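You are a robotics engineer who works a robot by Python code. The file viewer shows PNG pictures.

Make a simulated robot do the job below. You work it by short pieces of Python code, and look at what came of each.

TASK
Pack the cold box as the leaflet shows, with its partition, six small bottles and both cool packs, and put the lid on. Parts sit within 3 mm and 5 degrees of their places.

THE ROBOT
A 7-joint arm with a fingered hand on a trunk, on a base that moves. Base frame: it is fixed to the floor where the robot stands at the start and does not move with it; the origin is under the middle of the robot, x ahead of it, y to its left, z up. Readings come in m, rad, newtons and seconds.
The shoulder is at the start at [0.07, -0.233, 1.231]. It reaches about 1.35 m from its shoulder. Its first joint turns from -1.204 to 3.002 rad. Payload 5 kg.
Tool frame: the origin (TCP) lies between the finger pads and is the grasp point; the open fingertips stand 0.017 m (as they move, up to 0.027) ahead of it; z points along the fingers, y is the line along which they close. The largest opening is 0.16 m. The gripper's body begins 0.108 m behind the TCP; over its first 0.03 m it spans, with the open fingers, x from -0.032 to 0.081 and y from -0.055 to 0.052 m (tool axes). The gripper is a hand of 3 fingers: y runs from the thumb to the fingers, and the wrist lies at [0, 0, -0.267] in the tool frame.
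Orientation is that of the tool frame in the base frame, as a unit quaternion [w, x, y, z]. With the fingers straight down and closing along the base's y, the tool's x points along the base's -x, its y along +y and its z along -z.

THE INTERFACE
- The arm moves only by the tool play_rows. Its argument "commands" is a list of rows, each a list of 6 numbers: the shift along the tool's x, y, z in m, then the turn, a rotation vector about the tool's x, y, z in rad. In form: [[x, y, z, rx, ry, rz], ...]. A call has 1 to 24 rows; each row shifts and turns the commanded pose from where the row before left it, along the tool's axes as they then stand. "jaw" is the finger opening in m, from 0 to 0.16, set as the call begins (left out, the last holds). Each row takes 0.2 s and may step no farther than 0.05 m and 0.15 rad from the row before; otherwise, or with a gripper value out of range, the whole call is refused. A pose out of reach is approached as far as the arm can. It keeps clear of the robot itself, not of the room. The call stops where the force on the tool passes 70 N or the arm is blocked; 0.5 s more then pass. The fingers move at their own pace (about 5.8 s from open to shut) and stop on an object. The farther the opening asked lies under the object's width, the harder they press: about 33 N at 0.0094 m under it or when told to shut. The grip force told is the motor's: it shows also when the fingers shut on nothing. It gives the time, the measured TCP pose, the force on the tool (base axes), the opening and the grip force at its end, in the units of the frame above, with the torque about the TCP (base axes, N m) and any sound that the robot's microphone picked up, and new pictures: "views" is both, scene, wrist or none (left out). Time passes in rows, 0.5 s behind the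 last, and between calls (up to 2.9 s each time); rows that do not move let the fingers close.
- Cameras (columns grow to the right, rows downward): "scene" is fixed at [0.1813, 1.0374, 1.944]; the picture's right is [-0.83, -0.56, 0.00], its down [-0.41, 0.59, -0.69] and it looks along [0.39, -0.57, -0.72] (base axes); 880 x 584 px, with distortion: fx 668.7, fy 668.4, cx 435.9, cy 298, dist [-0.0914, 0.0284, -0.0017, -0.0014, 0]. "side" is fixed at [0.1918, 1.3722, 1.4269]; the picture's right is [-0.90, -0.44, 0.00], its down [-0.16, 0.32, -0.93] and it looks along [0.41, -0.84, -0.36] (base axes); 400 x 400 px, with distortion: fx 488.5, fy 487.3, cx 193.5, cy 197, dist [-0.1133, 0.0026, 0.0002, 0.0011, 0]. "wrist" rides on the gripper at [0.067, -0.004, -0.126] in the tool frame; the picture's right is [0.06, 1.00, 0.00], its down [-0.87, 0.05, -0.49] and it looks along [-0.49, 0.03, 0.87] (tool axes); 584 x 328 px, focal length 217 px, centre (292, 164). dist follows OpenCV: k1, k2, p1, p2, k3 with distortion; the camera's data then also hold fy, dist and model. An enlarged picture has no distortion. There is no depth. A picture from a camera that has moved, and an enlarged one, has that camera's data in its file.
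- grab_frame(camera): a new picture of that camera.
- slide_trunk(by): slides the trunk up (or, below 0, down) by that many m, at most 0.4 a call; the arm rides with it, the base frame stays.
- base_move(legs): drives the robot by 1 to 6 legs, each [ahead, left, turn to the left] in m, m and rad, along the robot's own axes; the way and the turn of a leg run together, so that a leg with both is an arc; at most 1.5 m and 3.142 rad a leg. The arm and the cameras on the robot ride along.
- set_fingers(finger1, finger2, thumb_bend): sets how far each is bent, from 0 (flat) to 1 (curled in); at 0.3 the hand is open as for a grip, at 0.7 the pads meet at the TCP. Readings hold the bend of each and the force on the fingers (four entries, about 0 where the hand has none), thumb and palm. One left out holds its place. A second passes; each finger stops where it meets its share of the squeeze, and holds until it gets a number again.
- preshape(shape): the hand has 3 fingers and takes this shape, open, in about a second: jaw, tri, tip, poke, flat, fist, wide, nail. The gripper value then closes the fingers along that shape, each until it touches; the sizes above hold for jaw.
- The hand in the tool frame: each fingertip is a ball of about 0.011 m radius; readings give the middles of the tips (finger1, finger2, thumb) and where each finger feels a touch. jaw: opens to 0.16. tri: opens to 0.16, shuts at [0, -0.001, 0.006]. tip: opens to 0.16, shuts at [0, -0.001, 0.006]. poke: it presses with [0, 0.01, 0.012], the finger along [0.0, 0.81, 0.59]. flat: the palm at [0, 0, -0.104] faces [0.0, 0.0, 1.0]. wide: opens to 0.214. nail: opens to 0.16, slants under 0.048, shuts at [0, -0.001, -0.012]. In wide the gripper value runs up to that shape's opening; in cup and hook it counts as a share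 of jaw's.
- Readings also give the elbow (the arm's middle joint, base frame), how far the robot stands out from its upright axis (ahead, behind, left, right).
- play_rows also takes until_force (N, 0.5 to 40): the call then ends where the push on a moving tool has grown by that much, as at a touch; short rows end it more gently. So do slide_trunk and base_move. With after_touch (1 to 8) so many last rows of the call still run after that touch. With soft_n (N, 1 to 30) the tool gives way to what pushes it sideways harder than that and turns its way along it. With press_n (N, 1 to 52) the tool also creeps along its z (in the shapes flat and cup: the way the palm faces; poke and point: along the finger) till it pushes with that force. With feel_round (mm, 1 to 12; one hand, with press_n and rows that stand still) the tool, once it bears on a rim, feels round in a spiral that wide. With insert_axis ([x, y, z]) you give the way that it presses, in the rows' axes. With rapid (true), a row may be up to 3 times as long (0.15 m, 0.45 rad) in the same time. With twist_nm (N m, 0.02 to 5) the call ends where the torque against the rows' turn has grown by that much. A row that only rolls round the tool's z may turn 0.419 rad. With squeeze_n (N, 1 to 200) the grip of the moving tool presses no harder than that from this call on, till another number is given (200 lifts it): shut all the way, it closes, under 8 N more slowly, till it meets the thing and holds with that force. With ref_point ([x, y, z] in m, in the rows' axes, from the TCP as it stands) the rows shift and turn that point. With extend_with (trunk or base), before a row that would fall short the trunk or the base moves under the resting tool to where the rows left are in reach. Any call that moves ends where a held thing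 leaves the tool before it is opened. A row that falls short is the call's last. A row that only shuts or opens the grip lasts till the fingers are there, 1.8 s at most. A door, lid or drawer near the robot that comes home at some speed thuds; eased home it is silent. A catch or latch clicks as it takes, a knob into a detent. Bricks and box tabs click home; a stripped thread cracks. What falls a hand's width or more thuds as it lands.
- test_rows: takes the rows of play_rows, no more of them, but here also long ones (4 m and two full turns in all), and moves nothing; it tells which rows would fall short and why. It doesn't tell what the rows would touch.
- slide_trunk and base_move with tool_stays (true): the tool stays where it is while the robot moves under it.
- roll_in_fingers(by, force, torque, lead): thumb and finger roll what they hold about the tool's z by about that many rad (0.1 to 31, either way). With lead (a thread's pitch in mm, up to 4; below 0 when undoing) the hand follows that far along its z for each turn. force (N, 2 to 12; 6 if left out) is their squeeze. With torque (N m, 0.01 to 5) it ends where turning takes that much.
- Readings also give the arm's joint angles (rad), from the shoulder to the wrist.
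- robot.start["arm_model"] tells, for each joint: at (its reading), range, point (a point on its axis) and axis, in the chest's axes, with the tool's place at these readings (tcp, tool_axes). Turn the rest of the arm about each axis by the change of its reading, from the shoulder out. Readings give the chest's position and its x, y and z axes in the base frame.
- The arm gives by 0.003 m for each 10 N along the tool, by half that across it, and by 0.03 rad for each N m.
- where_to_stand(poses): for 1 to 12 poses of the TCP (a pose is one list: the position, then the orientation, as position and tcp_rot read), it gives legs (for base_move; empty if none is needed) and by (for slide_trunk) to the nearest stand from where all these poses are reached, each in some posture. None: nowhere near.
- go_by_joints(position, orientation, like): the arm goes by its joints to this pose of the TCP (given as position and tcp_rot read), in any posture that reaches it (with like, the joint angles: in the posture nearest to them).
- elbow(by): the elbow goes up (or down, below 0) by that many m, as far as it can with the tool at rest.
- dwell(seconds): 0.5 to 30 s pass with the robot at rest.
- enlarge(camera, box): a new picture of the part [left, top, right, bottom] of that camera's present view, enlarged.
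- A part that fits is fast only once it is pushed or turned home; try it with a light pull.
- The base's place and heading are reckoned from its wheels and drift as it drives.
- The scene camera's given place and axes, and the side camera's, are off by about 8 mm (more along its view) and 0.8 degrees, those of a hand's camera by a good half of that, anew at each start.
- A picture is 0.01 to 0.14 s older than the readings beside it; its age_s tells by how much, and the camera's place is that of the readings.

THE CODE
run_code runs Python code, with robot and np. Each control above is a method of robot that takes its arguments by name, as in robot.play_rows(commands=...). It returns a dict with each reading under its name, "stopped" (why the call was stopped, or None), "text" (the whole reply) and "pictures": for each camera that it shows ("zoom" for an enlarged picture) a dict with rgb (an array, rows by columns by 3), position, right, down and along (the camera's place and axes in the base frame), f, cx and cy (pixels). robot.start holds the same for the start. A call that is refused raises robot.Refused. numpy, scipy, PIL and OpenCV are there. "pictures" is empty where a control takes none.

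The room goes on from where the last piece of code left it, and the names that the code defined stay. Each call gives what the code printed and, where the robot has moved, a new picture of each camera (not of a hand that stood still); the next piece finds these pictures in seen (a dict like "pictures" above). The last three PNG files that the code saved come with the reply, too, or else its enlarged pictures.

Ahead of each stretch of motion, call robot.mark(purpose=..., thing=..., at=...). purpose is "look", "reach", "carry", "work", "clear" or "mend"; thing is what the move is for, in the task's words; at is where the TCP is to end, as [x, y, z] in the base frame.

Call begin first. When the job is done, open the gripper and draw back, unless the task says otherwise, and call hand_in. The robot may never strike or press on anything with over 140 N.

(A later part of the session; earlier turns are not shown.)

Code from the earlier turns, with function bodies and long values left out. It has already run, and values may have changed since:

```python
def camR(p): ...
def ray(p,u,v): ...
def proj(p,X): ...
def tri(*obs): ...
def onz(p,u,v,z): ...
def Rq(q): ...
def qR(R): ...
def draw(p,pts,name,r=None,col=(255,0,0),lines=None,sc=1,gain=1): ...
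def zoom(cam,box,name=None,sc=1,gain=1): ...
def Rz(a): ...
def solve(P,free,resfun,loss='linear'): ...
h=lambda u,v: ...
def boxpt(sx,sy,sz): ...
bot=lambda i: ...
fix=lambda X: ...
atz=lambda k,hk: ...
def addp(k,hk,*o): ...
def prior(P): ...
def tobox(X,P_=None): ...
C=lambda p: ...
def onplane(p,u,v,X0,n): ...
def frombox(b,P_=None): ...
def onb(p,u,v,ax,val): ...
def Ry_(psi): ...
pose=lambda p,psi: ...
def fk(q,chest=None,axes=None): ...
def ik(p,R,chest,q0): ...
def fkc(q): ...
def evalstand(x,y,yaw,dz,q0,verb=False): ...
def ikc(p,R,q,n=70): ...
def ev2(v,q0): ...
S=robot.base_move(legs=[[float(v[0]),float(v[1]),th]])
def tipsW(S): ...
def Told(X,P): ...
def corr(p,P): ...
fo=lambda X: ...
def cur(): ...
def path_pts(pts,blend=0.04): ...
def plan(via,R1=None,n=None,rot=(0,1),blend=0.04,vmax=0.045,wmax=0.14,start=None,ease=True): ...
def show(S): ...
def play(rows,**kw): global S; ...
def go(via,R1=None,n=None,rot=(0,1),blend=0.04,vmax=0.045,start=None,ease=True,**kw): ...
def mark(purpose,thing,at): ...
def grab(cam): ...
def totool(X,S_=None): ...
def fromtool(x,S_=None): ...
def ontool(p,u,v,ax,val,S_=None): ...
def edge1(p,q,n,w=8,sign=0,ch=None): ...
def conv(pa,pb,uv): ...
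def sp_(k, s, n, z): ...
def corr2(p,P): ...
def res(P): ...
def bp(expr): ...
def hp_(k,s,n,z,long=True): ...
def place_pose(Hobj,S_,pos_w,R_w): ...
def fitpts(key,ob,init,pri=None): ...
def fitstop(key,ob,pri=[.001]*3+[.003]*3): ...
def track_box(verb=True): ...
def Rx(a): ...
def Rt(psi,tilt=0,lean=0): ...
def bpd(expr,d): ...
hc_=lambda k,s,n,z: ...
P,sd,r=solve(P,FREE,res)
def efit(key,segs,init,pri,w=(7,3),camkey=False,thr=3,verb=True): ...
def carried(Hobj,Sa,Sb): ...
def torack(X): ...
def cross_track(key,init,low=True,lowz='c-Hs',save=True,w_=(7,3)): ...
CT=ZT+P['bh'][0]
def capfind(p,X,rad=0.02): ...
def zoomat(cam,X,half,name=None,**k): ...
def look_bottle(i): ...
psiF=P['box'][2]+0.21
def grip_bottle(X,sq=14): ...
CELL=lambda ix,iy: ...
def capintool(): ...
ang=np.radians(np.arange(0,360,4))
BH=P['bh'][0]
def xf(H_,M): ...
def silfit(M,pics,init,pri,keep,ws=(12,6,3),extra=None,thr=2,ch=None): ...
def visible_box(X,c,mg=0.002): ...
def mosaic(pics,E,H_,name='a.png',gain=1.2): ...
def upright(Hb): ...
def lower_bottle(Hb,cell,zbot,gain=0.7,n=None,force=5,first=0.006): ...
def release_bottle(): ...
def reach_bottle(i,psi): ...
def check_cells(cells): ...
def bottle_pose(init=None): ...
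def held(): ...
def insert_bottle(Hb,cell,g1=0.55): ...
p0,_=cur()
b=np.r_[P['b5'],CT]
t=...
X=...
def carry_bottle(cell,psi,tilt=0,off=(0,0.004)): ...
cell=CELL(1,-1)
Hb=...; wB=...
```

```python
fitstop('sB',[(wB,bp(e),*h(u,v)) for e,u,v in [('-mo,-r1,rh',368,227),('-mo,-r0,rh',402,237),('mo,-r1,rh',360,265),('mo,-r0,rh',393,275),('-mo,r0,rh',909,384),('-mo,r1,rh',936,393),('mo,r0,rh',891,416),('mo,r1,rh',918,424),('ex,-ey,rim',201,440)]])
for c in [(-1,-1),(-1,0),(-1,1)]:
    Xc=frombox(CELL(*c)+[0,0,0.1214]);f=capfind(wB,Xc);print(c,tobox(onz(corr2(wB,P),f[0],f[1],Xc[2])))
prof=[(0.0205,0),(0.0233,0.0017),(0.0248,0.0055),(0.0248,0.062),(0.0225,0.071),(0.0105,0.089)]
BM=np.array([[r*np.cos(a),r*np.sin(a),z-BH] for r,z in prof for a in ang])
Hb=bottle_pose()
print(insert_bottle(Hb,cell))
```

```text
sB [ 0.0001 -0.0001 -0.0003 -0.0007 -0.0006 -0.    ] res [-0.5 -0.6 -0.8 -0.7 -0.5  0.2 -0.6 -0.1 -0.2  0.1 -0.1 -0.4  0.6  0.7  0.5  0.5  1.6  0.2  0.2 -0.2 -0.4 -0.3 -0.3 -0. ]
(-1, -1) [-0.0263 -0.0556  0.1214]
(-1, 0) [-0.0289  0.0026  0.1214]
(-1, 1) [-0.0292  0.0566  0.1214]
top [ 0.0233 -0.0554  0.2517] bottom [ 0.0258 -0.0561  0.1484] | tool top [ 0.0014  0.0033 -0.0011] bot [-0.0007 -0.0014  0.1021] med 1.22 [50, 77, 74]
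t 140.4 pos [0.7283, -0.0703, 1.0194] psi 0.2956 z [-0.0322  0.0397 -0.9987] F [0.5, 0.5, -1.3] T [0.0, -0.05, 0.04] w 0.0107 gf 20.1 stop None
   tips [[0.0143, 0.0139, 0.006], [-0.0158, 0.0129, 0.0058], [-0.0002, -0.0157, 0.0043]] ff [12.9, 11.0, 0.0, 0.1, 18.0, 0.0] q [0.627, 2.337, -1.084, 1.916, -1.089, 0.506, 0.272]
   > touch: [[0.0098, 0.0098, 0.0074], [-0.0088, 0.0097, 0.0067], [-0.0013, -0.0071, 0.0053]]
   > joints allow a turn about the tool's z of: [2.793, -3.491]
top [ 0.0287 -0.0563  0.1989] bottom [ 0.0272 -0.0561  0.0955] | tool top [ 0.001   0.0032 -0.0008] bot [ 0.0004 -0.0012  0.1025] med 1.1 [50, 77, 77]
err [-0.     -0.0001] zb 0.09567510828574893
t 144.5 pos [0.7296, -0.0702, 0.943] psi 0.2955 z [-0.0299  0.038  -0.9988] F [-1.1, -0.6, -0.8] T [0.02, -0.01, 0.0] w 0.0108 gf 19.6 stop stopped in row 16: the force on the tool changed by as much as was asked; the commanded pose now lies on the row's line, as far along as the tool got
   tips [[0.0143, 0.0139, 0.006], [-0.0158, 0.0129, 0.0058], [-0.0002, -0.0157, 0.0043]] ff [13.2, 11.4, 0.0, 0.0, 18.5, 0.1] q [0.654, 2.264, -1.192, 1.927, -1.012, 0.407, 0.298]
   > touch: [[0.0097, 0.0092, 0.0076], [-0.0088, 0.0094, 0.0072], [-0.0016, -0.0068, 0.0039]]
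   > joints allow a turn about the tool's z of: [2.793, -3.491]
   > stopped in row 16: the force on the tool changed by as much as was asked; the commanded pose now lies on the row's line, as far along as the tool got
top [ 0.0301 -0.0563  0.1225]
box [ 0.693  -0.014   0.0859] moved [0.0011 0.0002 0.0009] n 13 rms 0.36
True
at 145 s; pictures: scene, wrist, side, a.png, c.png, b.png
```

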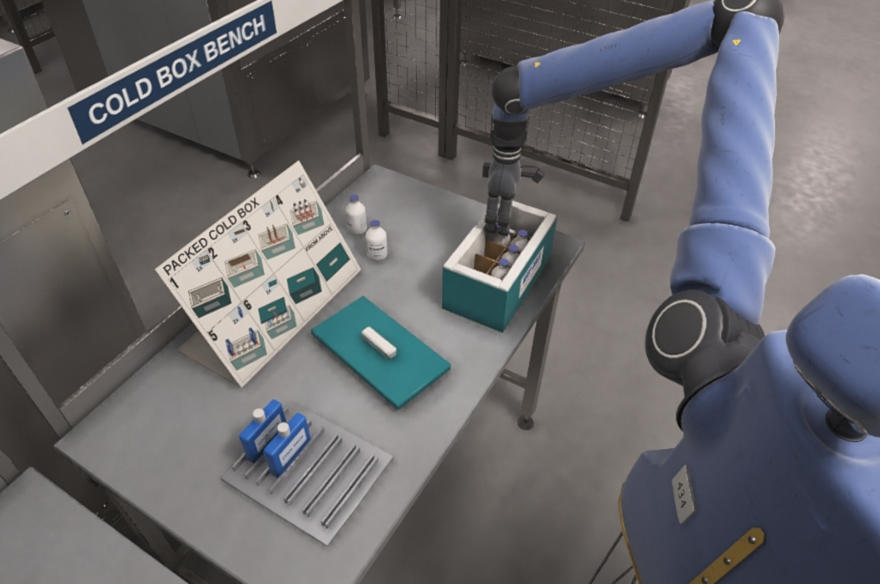

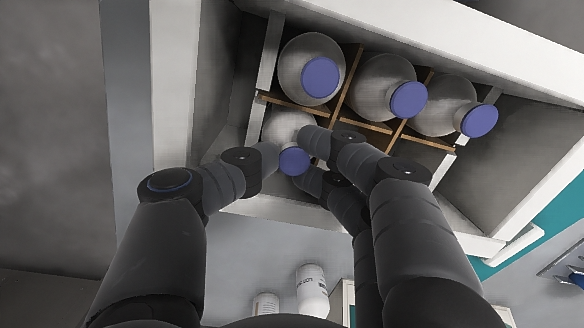

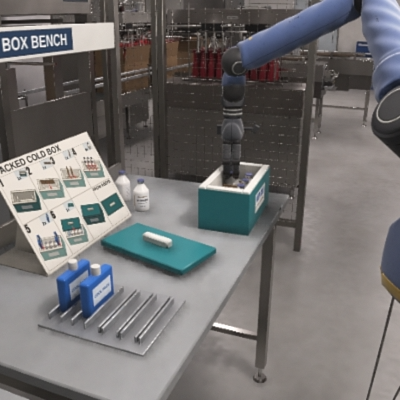

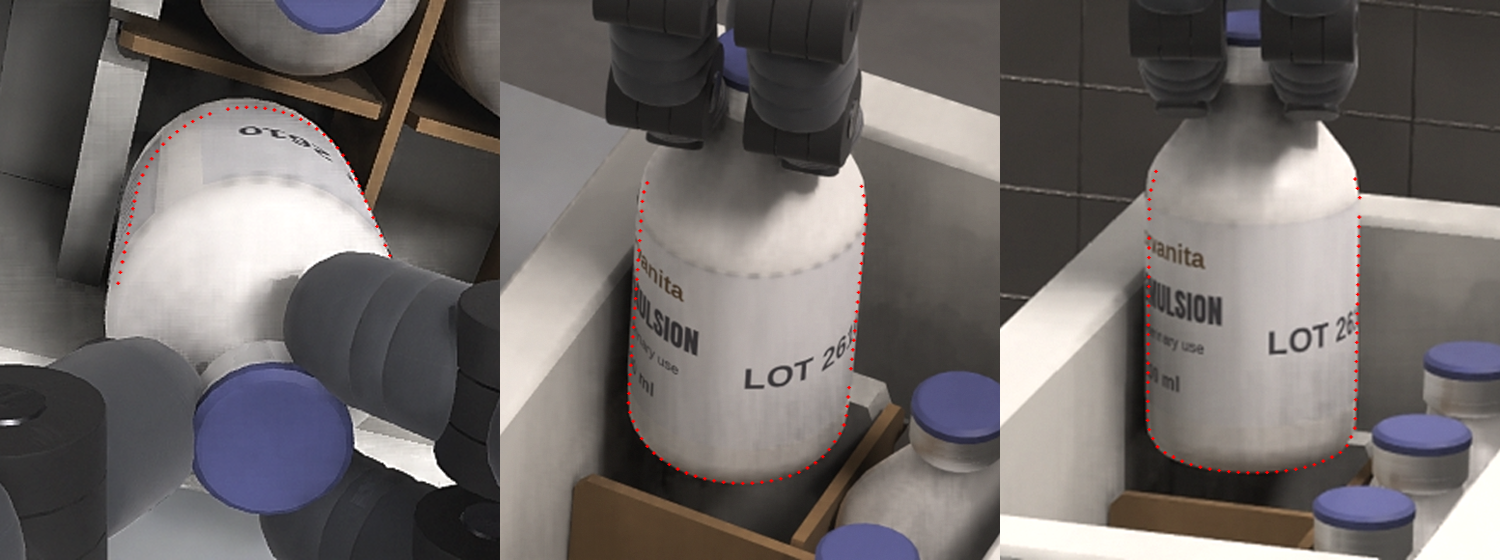

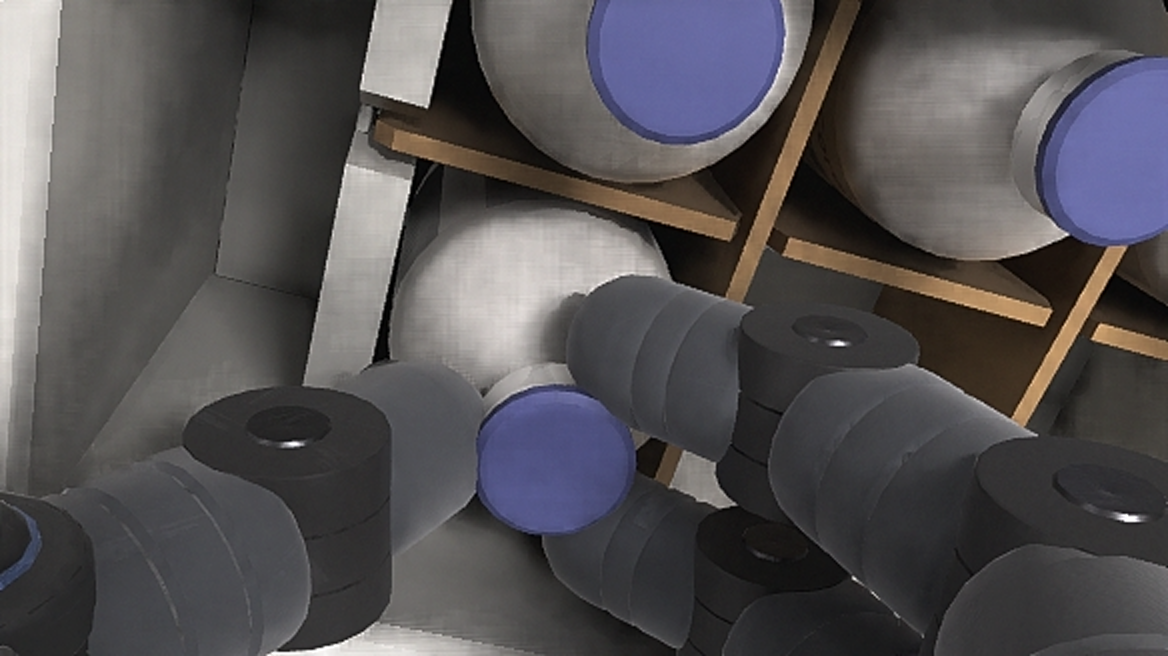

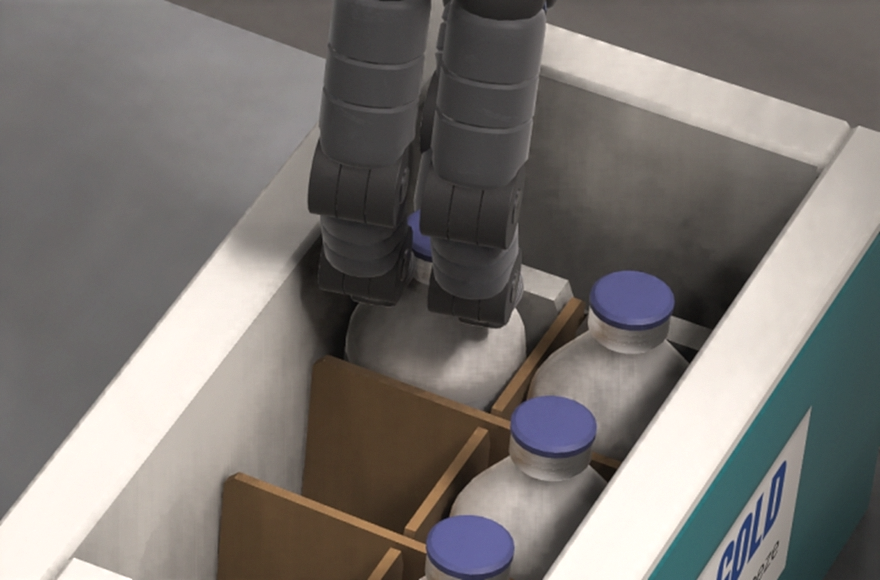

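```python
prof=[(0.0205,0),(0.0236,0.0017),(0.0251,0.0055),(0.0251,0.062),(0.0227,0.071),(0.0105,0.089)]
BM=np.array([[r*np.cos(a),r*np.sin(a),z-BH] for r,z in prof for a in ang])
wC=zoom('wrist',[245,15,510,165],'c.png',sc=2,gain=1.3);SC=S
release_bottle()
X=reach_bottle(4,psiF)
check_cells([(-1,-1),(-1,0),(-1,1),(1,-1)])
cell=CELL(1,0)
if np.linalg.norm(X[:2]-P['b4'])<0.004 and not S['stopped'] and grip_bottle(X,20) and held():
    carry_bottle(cell,psiF,-0.04);Hb=bottle_pose();print(cell)
    wD=zoom('wrist',[150,10,400,160]);SD=S
```

```text
t 146.6 pos [0.728, -0.069, 0.9735] psi 0.2955 z [-0.0299  0.038  -0.9988] F [-0.3, -0.2, -0.5] T [0.02, -0.01, 0.01] w 0.0271 gf 0.1 stop None
   tips [[0.0149, 0.0237, 0.0063], [-0.0151, 0.0241, 0.0059], [0.0001, -0.0248, 0.0035]] ff [0.0, 0.0, 0.1, 0.0, 0.0, 0.0] q [0.642, 2.295, -1.147, 1.927, -1.042, 0.445, 0.293]
   > joints allow a turn about the tool's z of: [2.793, -3.491]
t 151.0 pos [1.0933, 0.0161, 0.9481] psi 0.2931 z [-0.0059 -0.0009 -1.    ] F [-0.1, -0.4, -0.5] T [-0.01, -0.01, 0.01] w 0.033 gf 0.1 stop None
   tips [[0.0144, 0.0272, 0.0061], [-0.0152, 0.0256, 0.0061], [0.0003, -0.0276, 0.0047]] ff [0.0, 0.0, 0.0, 0.0, 0.0, 0.0] q [-0.571, 2.066, -0.187, 1.049, -1.026, 0.745, 0.22]
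   > joints allow a turn about the tool's z of: [2.967, -4.887]
cap [1.0929 0.0211 0.9237] model [1.0938 0.0208 0.9249] tool [-0.0012  0.0049  0.0244] area 5264
(-1, -1) scene@z (array([ 0.0022, -0.0008,  0.1214]), 2224) tri (array([0.0016, 0.0006, 0.1226]), 573)
(-1, 0) scene@z (array([-0.0004,  0.0013,  0.1214]), 2312) tri (array([-0.0009,  0.0027,  0.1226]), 629)
(-1, 1) scene@z (array([-0.0007, -0.0013,  0.1214]), 2468) tri (array([-0.0012, -0.0003,  0.1224]), 665)
(1, -1) scene@z (array([ 0.0008, -0.0006,  0.1214]), 2130) tri (array([0.0001, 0.0008, 0.1227]), 557)
t 152.3 pos [1.0943, 0.0187, 0.9272] psi 0.2931 z [-0.0059 -0.0009 -1.    ] F [-0.4, -0.3, -0.5] T [0.03, -0.03, 0.0] w 0.0282 gf 0.0 stop None
   tips [[0.0155, 0.0246, 0.005], [-0.0147, 0.0237, 0.0058], [-0.0001, -0.0254, 0.0044]] ff [0.0, 0.0, 0.1, 0.1, 0.1, 0.1] q [-0.595, 2.049, -0.169, 1.054, -1.005, 0.726, 0.236]
   > joints allow a turn about the tool's z of: [2.967, -4.712]
cap in tool [0.0006 0.0027 0.0035]
t 153.8 pos [1.0938, 0.0188, 0.9269] psi 0.2931 z [-0.0059 -0.0009 -1.    ] F [-0.5, -0.6, 0.0] T [0.03, -0.01, 0.03] w 0.0134 gf 14.0 stop None
   tips [[0.0154, 0.0144, 0.0059], [-0.0144, 0.0154, 0.0058], [0.0006, -0.0176, 0.0036]] ff [6.3, 6.1, 0.2, 0.0, 10.3, 0.1] q [-0.593, 2.049, -0.171, 1.058, -1.005, 0.724, 0.236]
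   > mean force: [-0.08, 0.35, -0.25]
   > touch: [[0.0089, 0.0087, 0.0062], [-0.0088, 0.0093, 0.006], [0.0002, -0.0083, 0.0037]]
   > joints allow a turn about the tool's z of: [2.967, -4.712]
t 158.1 pos [0.7226, -0.0164, 1.0658] psi 0.2991 z [-0.0119  0.0386 -0.9992] F [0.1, 0.2, -1.0] T [-0.01, 0.0, -0.01] w 0.0125 gf 20.1 stop None
   tips [[0.0154, 0.0144, 0.0059], [-0.0154, 0.0147, 0.0057], [0.0006, -0.0176, 0.0036]] ff [9.5, 8.9, 0.1, 0.0, 15.8, 0.0] q [0.621, 2.368, -0.949, 1.991, -1.141, 0.534, 0.365]
   > touch: [[0.0096, 0.0092, 0.0047], [-0.0088, 0.0092, 0.0058], [0.0, -0.0078, 0.0038]]
   > joints allow a turn about the tool's z of: [2.618, -3.491]
top [ 0.0304 -0.0017  0.2433] bottom [ 0.0308 -0.0008  0.1399] | tool top [-0.0018  0.0029  0.0011] bot [-0.0024 -0.0005  0.1044] med 1.11 [49, 75, 78]
[ 0.028  -0.0005  0.    ]
at 158 s; pictures: scene, wrist, side, c.png, b.png, a.png
```

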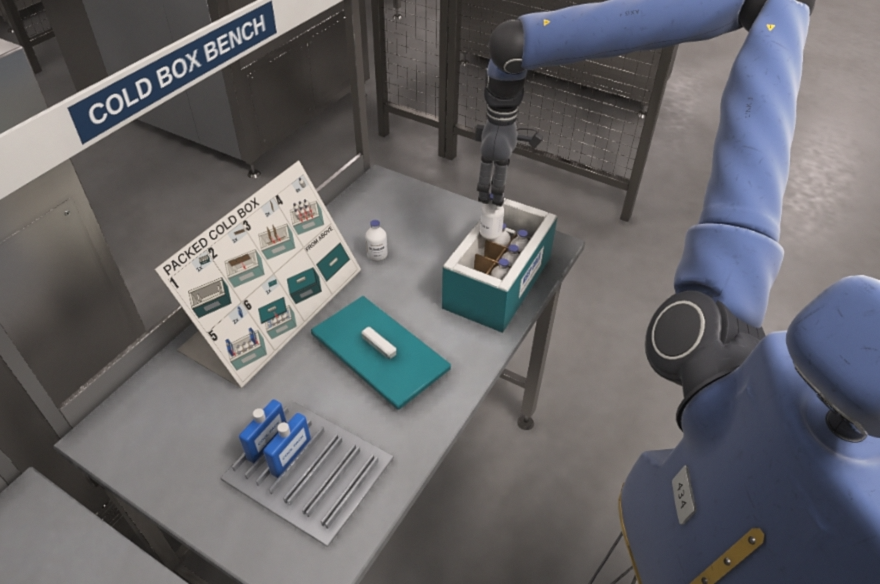

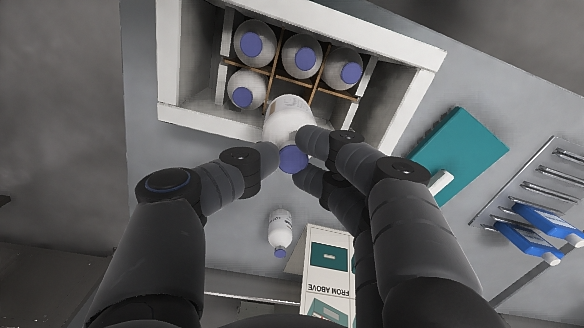

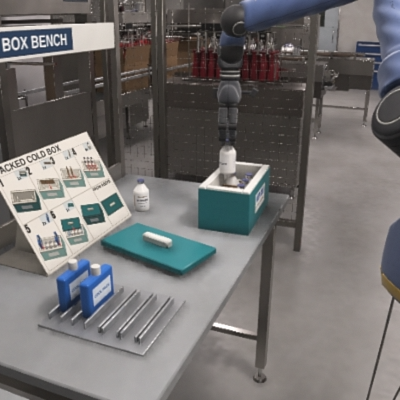

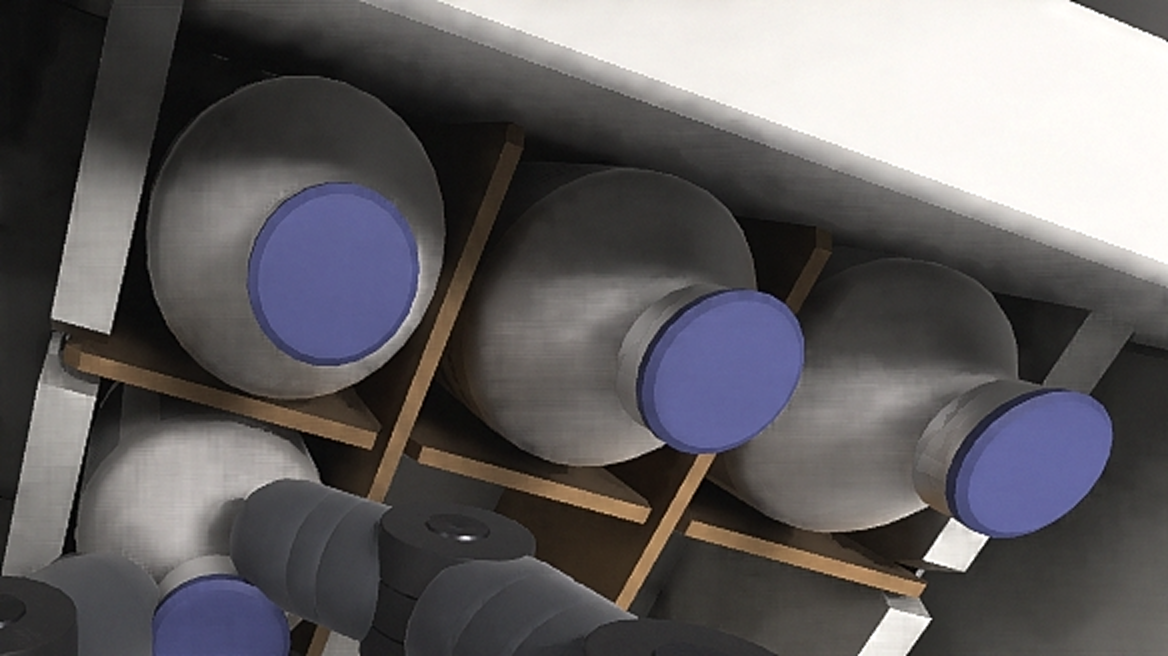

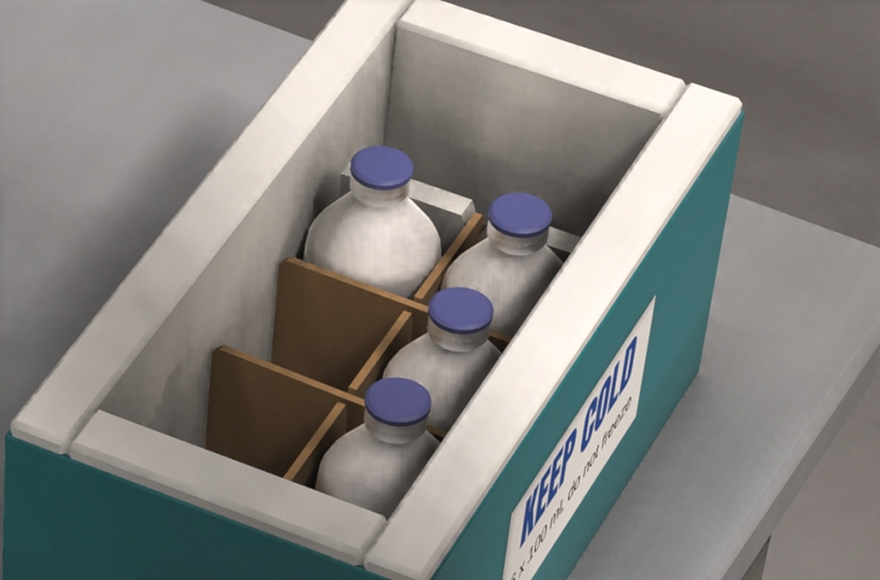

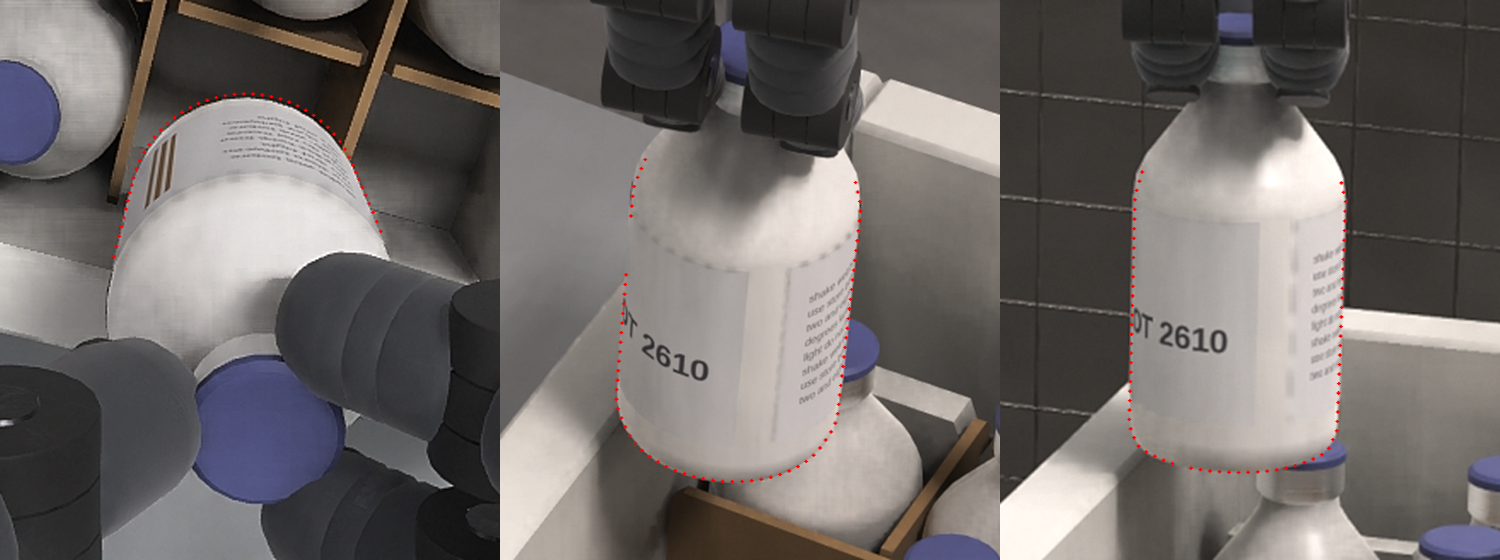

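```python
print(insert_bottle(Hb,cell,g1=0.85))
```

```text
t 160.5 pos [0.721, -0.0151, 1.0256] psi 0.2991 z [-0.0144  0.0282 -0.9995] F [0.3, -0.4, -0.8] T [0.0, 0.04, 0.0] w 0.0125 gf 20.4 stop None
   tips [[0.0154, 0.0144, 0.0059], [-0.0154, 0.0147, 0.0057], [0.0006, -0.0176, 0.0036]] ff [9.6, 9.0, 0.0, 0.1, 15.9, 0.0] q [0.635, 2.334, -1.005, 2.021, -1.108, 0.464, 0.391]
   > touch: [[0.0091, 0.0091, 0.0048], [-0.0087, 0.0089, 0.0058], [-0.0001, -0.0082, 0.004]]
   > joints allow a turn about the tool's z of: [2.618, -3.491]
top [0.0251 0.0012 0.2019] bottom [ 0.0297 -0.0001  0.0986] | tool top [0.0016 0.0051 0.0024] bot [-0.0032 -0.0003  0.1055] med 1.44 [47, 50, 57]
err [-0.0006 -0.0005] zb 0.09917207285558288
t 164.5 pos [0.7214, -0.0153, 0.9463] psi 0.2991 z [-0.0144  0.0282 -0.9995] F [-0.4, -0.4, -1.0] T [-0.04, -0.03, 0.02] w 0.0126 gf 20.6 stop stopped in row 16: the force on the tool changed by as much as was asked; the commanded pose now lies on the row's line, as far along as the tool got
   tips [[0.0154, 0.0144, 0.0059], [-0.0154, 0.0147, 0.0057], [0.0006, -0.0176, 0.0036]] ff [10.6, 9.6, 0.0, 0.0, 16.7, 0.0] q [0.656, 2.257, -1.126, 2.032, -1.028, 0.351, 0.412]
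   > touch: [[0.0098, 0.009, 0.0055], [-0.01, 0.0096, 0.0066], [-0.0001, -0.0076, 0.0045]]
   > joints allow a turn about the tool's z of: [2.618, -3.491]
   > stopped in row 16: the force on the tool changed by as much as was asked; the commanded pose now lies on the row's line, as far along as the tool got
top [0.0255 0.001  0.1226]
box [ 0.6931 -0.014   0.0863] moved [0.0012 0.0001 0.0012] n 13 rms 0.36
True
at 165 s; pictures: scene, wrist, side, a.png, c.png, b.png
```

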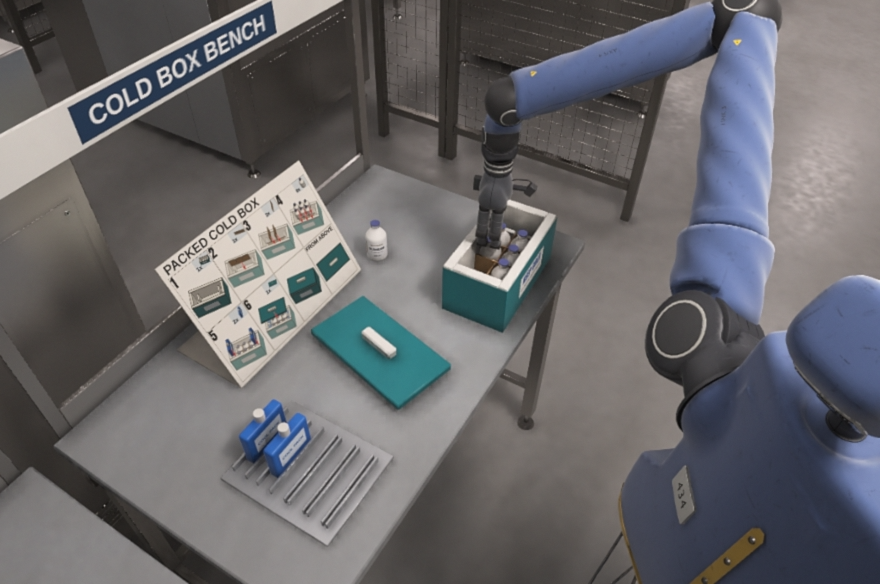

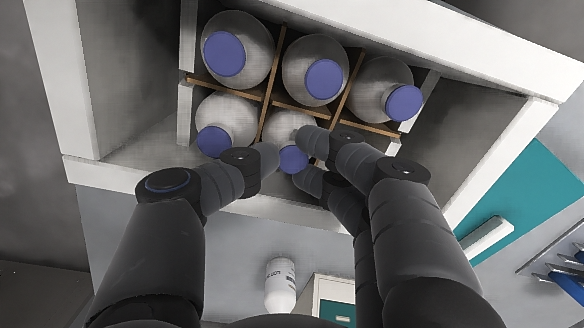

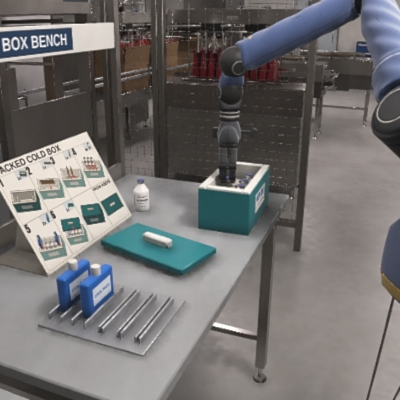

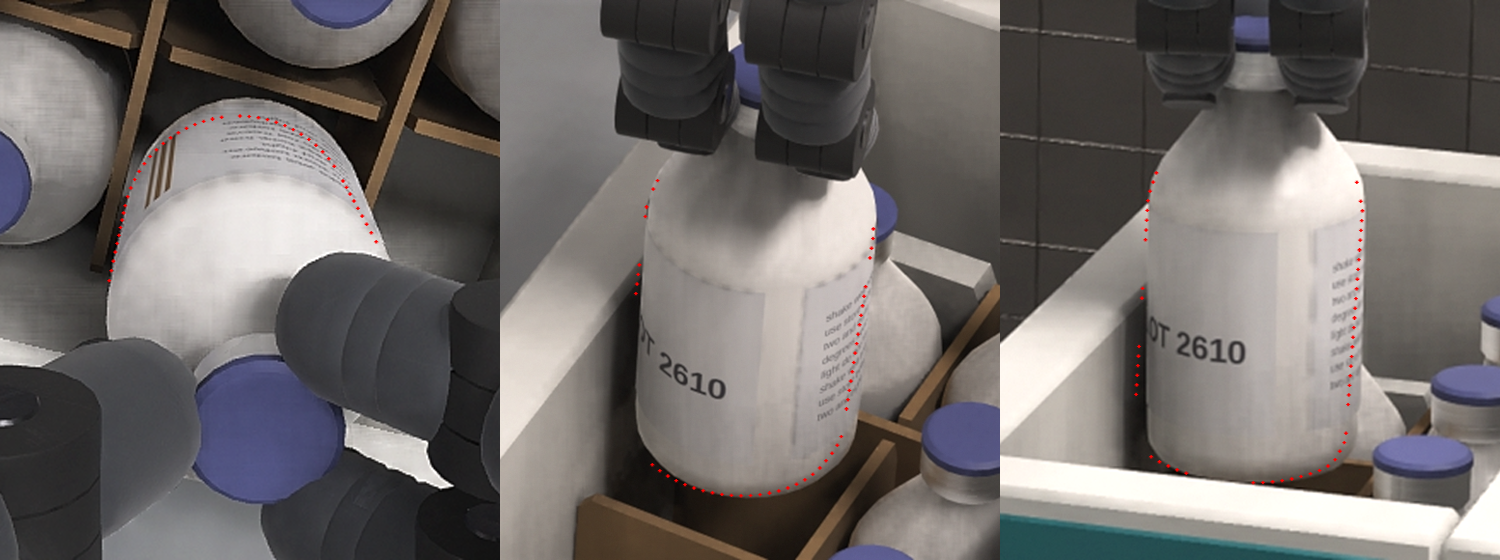

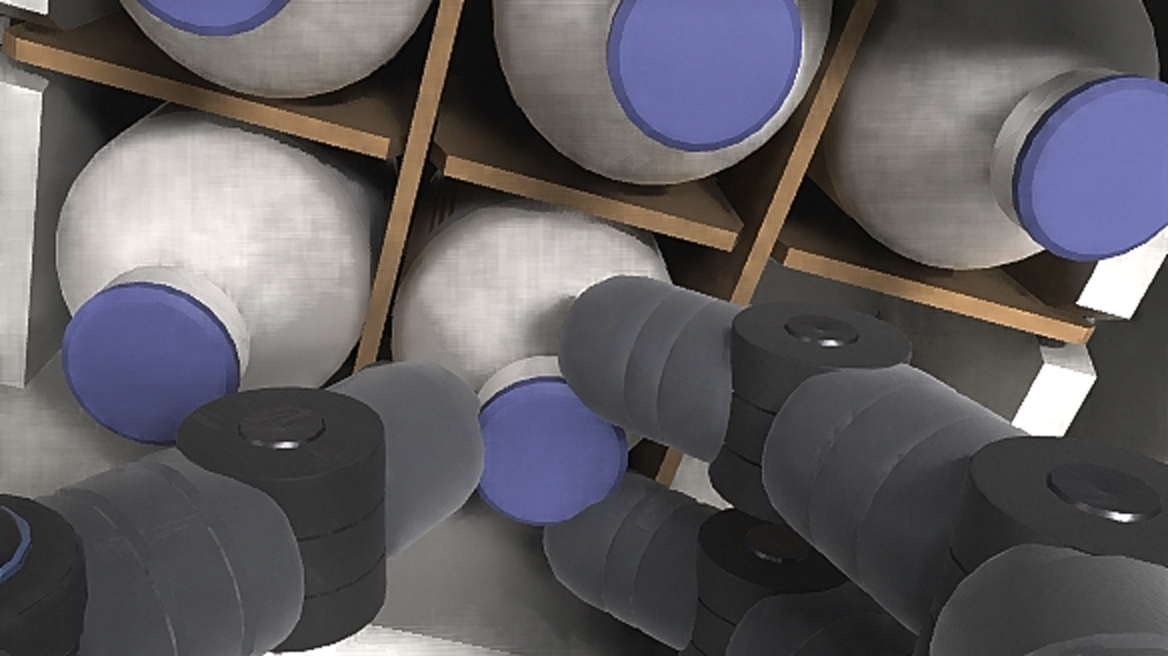

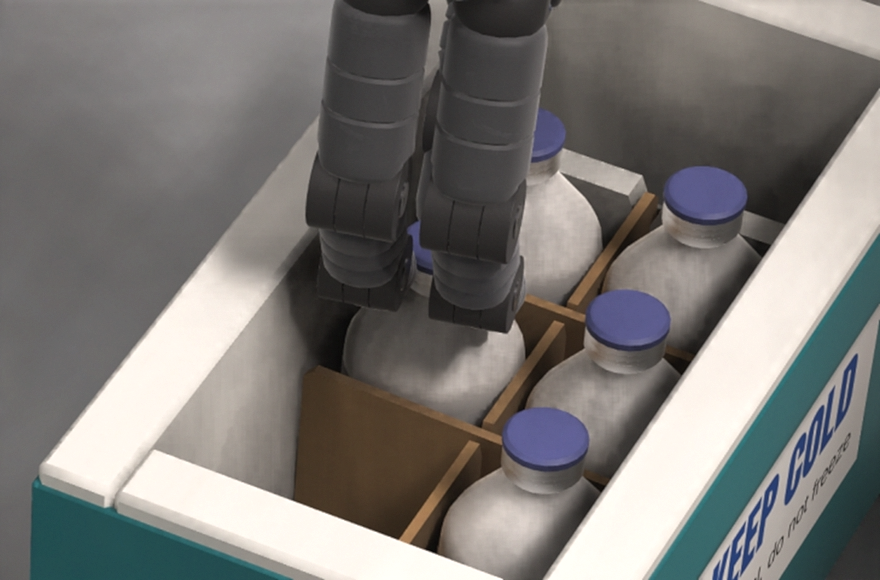

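```python
wE=zoom('wrist',[170,5,440,165]);SE=S
def bottle_pose(init=None):
    ws=(12,6,3) if init is None else (8,4);pri=[.0005,.0005,.0007,.03,.03,.001] if init is None else [.0004,.0004,.0004,.002,.002,.001]
    if init is None: init=np.r_[fromtool([0,0.0039,0.001]),0,0,0]
    mid=xf(init,[0,0,-0.062])
    pics=[zoom('wrist',[235,75,345,185]),zoomat('scene',mid,0.062),zoomat('side',mid,0.066)]
    Hb,E,med=silfit(BM,pics,init,pri,lambda m,X,c:m[2]<-(0.045 if c['cam']=='wrist' else 0.035) and visible_box(X,c),ws=ws)
    mosaic(pics,E,Hb)
    print('top',tobox(Hb[:3]),'bottom',tobox(xf(Hb,[0,0,-BH])),'| tool top',totool(Hb[:3]),'bot',totool(xf(Hb,[0,0,-BH])),'med',round(med,2),[len(e) for e in E])
    return Hb
release_bottle()
X=reach_bottle(3,psiF)
check_cells([(-1,-1),(-1,0),(-1,1),(1,-1),(1,0)])
cell=CELL(1,1)
if np.linalg.norm(X[:2]-P['b3'])<0.004 and not S['stopped'] and grip_bottle(X,20) and held():
    carry_bottle(cell,psiF,-0.036);Hb=bottle_pose();print(cell)
    wF=zoom('wrist',[110,0,380,150]);SF=S
```

```text
t 166.4 pos [0.7206, -0.0141, 0.9741] psi 0.2972 z [-0.014   0.0262 -0.9996] F [0.0, -0.3, -0.8] T [0.0, -0.02, 0.01] w 0.0267 gf 0.0 stop None
   tips [[0.015, 0.0238, 0.0062], [-0.0149, 0.0229, 0.0069], [-0.0003, -0.0246, 0.0051]] ff [0.1, 0.0, 0.1, 0.0, 0.0, 0.0] q [0.648, 2.285, -1.079, 2.033, -1.056, 0.391, 0.41]
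   > joints allow a turn about the tool's z of: [2.618, -3.491]
t 169.9 pos [0.9903, 0.0665, 0.9504] psi 0.2971 z [ 0.0017  0.0023 -1.    ] F [-0.3, -0.3, 0.3] T [0.04, 0.01, 0.02] w 0.0316 gf 0.1 stop None
   tips [[0.0154, 0.0265, 0.0067], [-0.0143, 0.0259, 0.0076], [0.0003, -0.0278, 0.005]] ff [0.0, 0.0, 0.1, 0.0, 0.0, 0.0] q [-0.07, 1.957, -0.321, 1.442, -1.22, 0.426, 0.314]
   > joints allow a turn about the tool's z of: [2.793, -4.189]
cap [0.9909 0.0711 0.9237] model [0.9903 0.0706 0.9249] tool [-0.0019  0.0042  0.0267] area 5084
(-1, -1) scene@z (array([ 0.0021, -0.0007,  0.1214]), 2182) tri (array([0.0016, 0.0007, 0.1226]), 541)
(-1, 0) scene@z (array([-0.0003,  0.0014,  0.1214]), 2237) tri (array([-0.0006,  0.0023,  0.1223]), 548)
(-1, 1) scene@z (array([-0.0005, -0.0013,  0.1214]), 2412) tri (array([-0.0009, -0.0005,  0.1222]), 613)
(1, -1) scene@z (array([ 0.0008, -0.0006,  0.1214]), 2066) tri (array([-0.    ,  0.0001,  0.1221]), 425)
(1, 0) scene@z (array([-0.0004, -0.0022,  0.1214]), 2191) tri (array([-0.0009, -0.0014,  0.1222]), 514)
t 170.9 pos [0.9911, 0.0686, 0.9263] psi 0.2971 z [-0.0003  0.002  -1.    ] F [-0.4, 0.1, -0.1] T [-0.01, -0.01, -0.02] w 0.0278 gf 0.0 stop None
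   tips [[0.0149, 0.0241, 0.0056], [-0.0145, 0.0241, 0.0067], [-0.0004, -0.0257, 0.0047]] ff [0.1, 0.0, 0.0, 0.1, 0.1, 0.1] q [-0.091, 1.932, -0.318, 1.443, -1.201, 0.401, 0.323]
   > joints allow a turn about the tool's z of: [2.793, -4.189]
cap in tool [-0.0005  0.0025  0.0026]
t 172.5 pos [0.9911, 0.0687, 0.9263] psi 0.2971 z [-0.0003  0.002  -1.    ] F [0.1, 1.1, 0.2] T [-0.01, 0.01, -0.02] w 0.012 gf 14.3 stop None
   tips [[0.0144, 0.0173, 0.0062], [-0.015, 0.0149, 0.0061], [-0.0006, -0.0164, 0.0041]] ff [6.4, 7.1, 0.1, 0.1, 11.6, 0.0] q [-0.089, 1.932, -0.318, 1.445, -1.201, 0.401, 0.325]
   > mean force: [0.01, -0.24, 0.11]
   > touch: [[0.0093, 0.0118, 0.0057], [-0.0093, 0.0096, 0.0053], [0.0007, -0.0073, 0.0039]]
   > joints allow a turn about the tool's z of: [2.793, -4.189]
t 176.3 pos [0.7196, 0.0421, 1.0675] psi 0.2912 z [-0.0112  0.0348 -0.9993] F [0.4, 0.8, -0.3] T [-0.02, 0.01, 0.0] w 0.0119 gf 19.5 stop None
   tips [[0.0145, 0.0153, 0.0062], [-0.0153, 0.0143, 0.0064], [-0.0006, -0.015, 0.0033]] ff [9.6, 10.3, 0.0, 0.0, 17.3, 0.0] q [0.641, 2.323, -0.853, 2.072, -1.201, 0.499, 0.492]
   > touch: [[0.009, 0.0118, 0.0046], [-0.0091, 0.0098, 0.0062], [-0.0002, -0.0062, 0.0041]]
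   > joints allow a turn about the tool's z of: [2.443, -3.491]
top [0.0298 0.0576 0.2444] bottom [0.0308 0.0577 0.141 ] | tool top [0.0006 0.0041 0.0018] bot [-0.0004  0.0003  0.1051] med 1.17 [49, 77, 78]
[0.028  0.0559 0.    ]
at 176 s; pictures: scene, wrist, side, b.png, a.png
```

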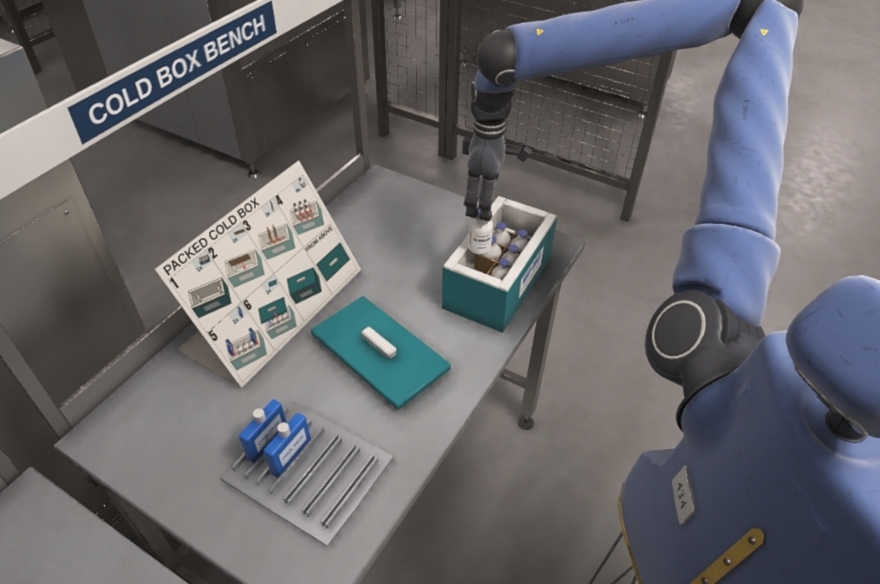

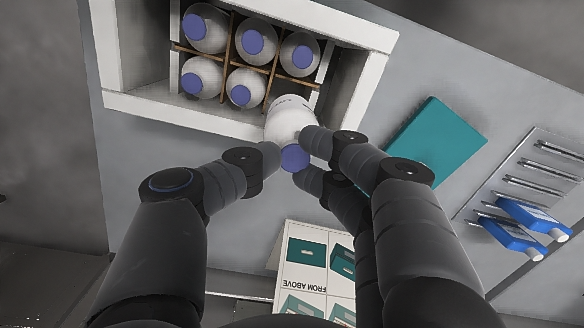

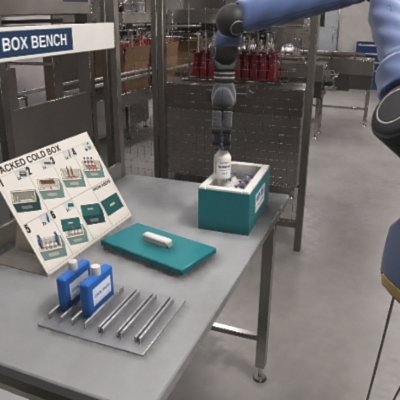

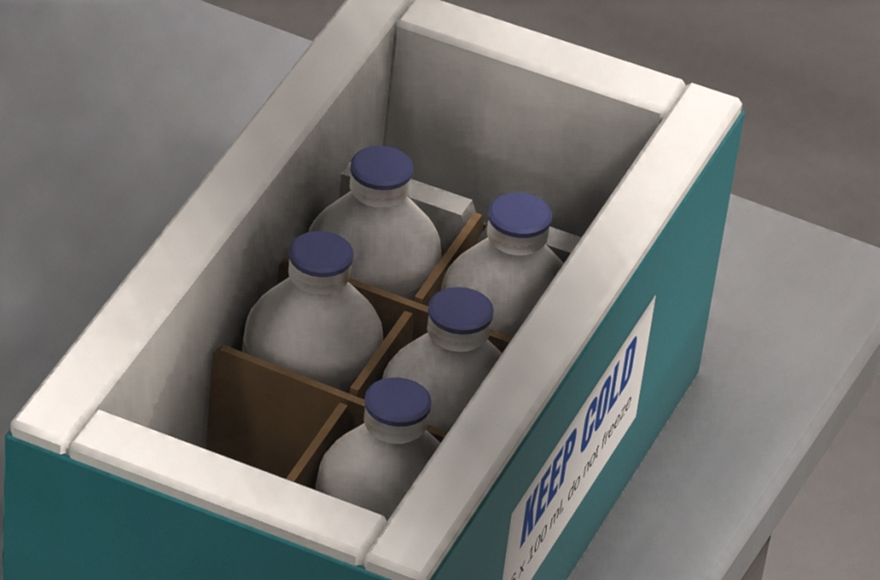

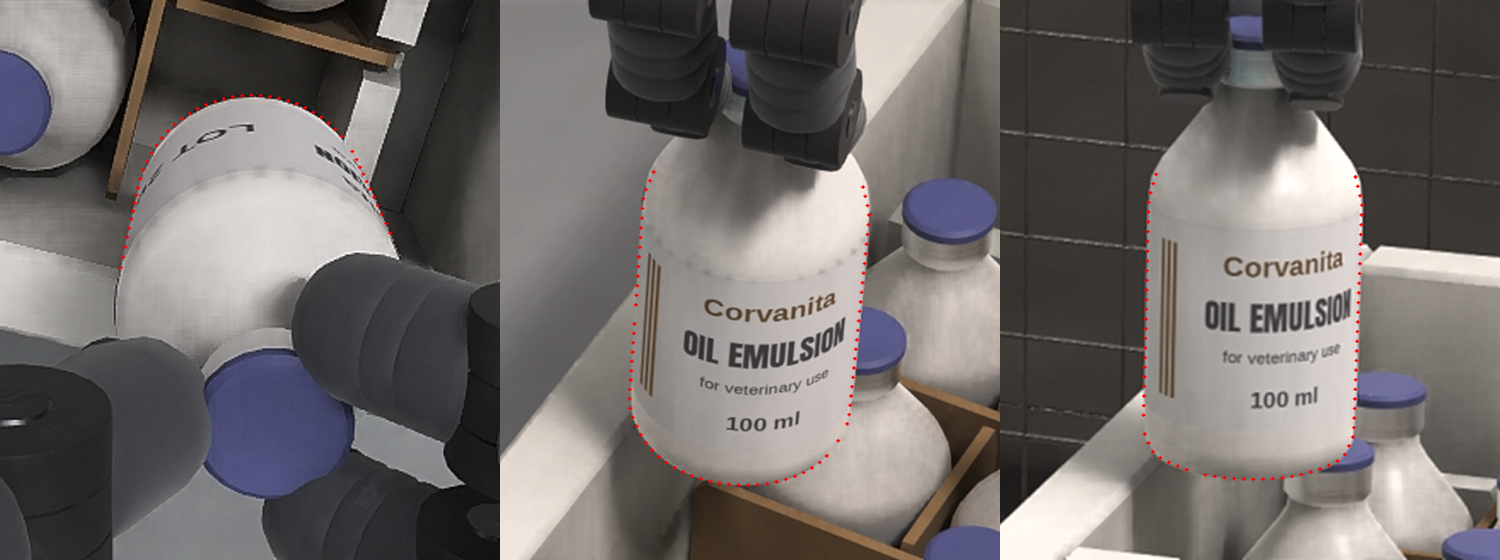

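```python
print(insert_bottle(Hb,cell,g1=0.8))
wG=zoom('wrist',[90,0,370,160],'c.png',sc=2,gain=1.2);SG=S
```

```text
t 178.9 pos [0.7175, 0.0375, 1.0239] psi 0.2893 z [-0.0185  0.0297 -0.9994] F [0.3, 0.3, -1.2] T [0.01, 0.01, 0.0] w 0.0119 gf 20.1 stop None
   tips [[0.0145, 0.0162, 0.005], [-0.0153, 0.0143, 0.0064], [-0.0006, -0.015, 0.0033]] ff [10.2, 10.1, 0.0, 0.1, 17.4, 0.0] q [0.653, 2.288, -0.923, 2.087, -1.164, 0.436, 0.504]
   > touch: [[0.009, 0.0108, 0.0044], [-0.0089, 0.0102, 0.0054], [-0.0001, -0.0071, 0.0038]]
   > joints allow a turn about the tool's z of: [2.443, -3.665]
top [0.0266 0.0537 0.2008] bottom [0.0261 0.0534 0.0974] | tool top [0.0012 0.0048 0.0018] bot [0.0008 0.0011 0.1051] med 1.08 [51, 79, 44]
err [0.0012 0.0027] zb 0.09740166138548106
t 182.5 pos [0.7162, 0.0404, 0.9479] psi 0.2893 z [-0.0185  0.0297 -0.9994] F [0.4, 0.3, -0.9] T [0.0, 0.03, 0.01] w 0.0119 gf 20.3 stop None
   tips [[0.0145, 0.0162, 0.005], [-0.0153, 0.0143, 0.0064], [-0.0006, -0.015, 0.0033]] ff [10.3, 10.2, 0.0, 0.1, 17.7, 0.0] q [0.667, 2.215, -1.047, 2.103, -1.08, 0.318, 0.529]
   > touch: [[0.0092, 0.0112, 0.0051], [-0.0092, 0.0101, 0.0062], [0.0001, -0.0069, 0.0034]]
   > joints allow a turn about the tool's z of: [2.443, -3.665]
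top [0.0255 0.0567 0.1248]
box [ 0.6931 -0.014   0.0866] moved [0.0012 0.0001 0.0015] n 13 rms 0.35
False
at 182 s; pictures: scene, wrist, side, a.png, b.png, c.png
```

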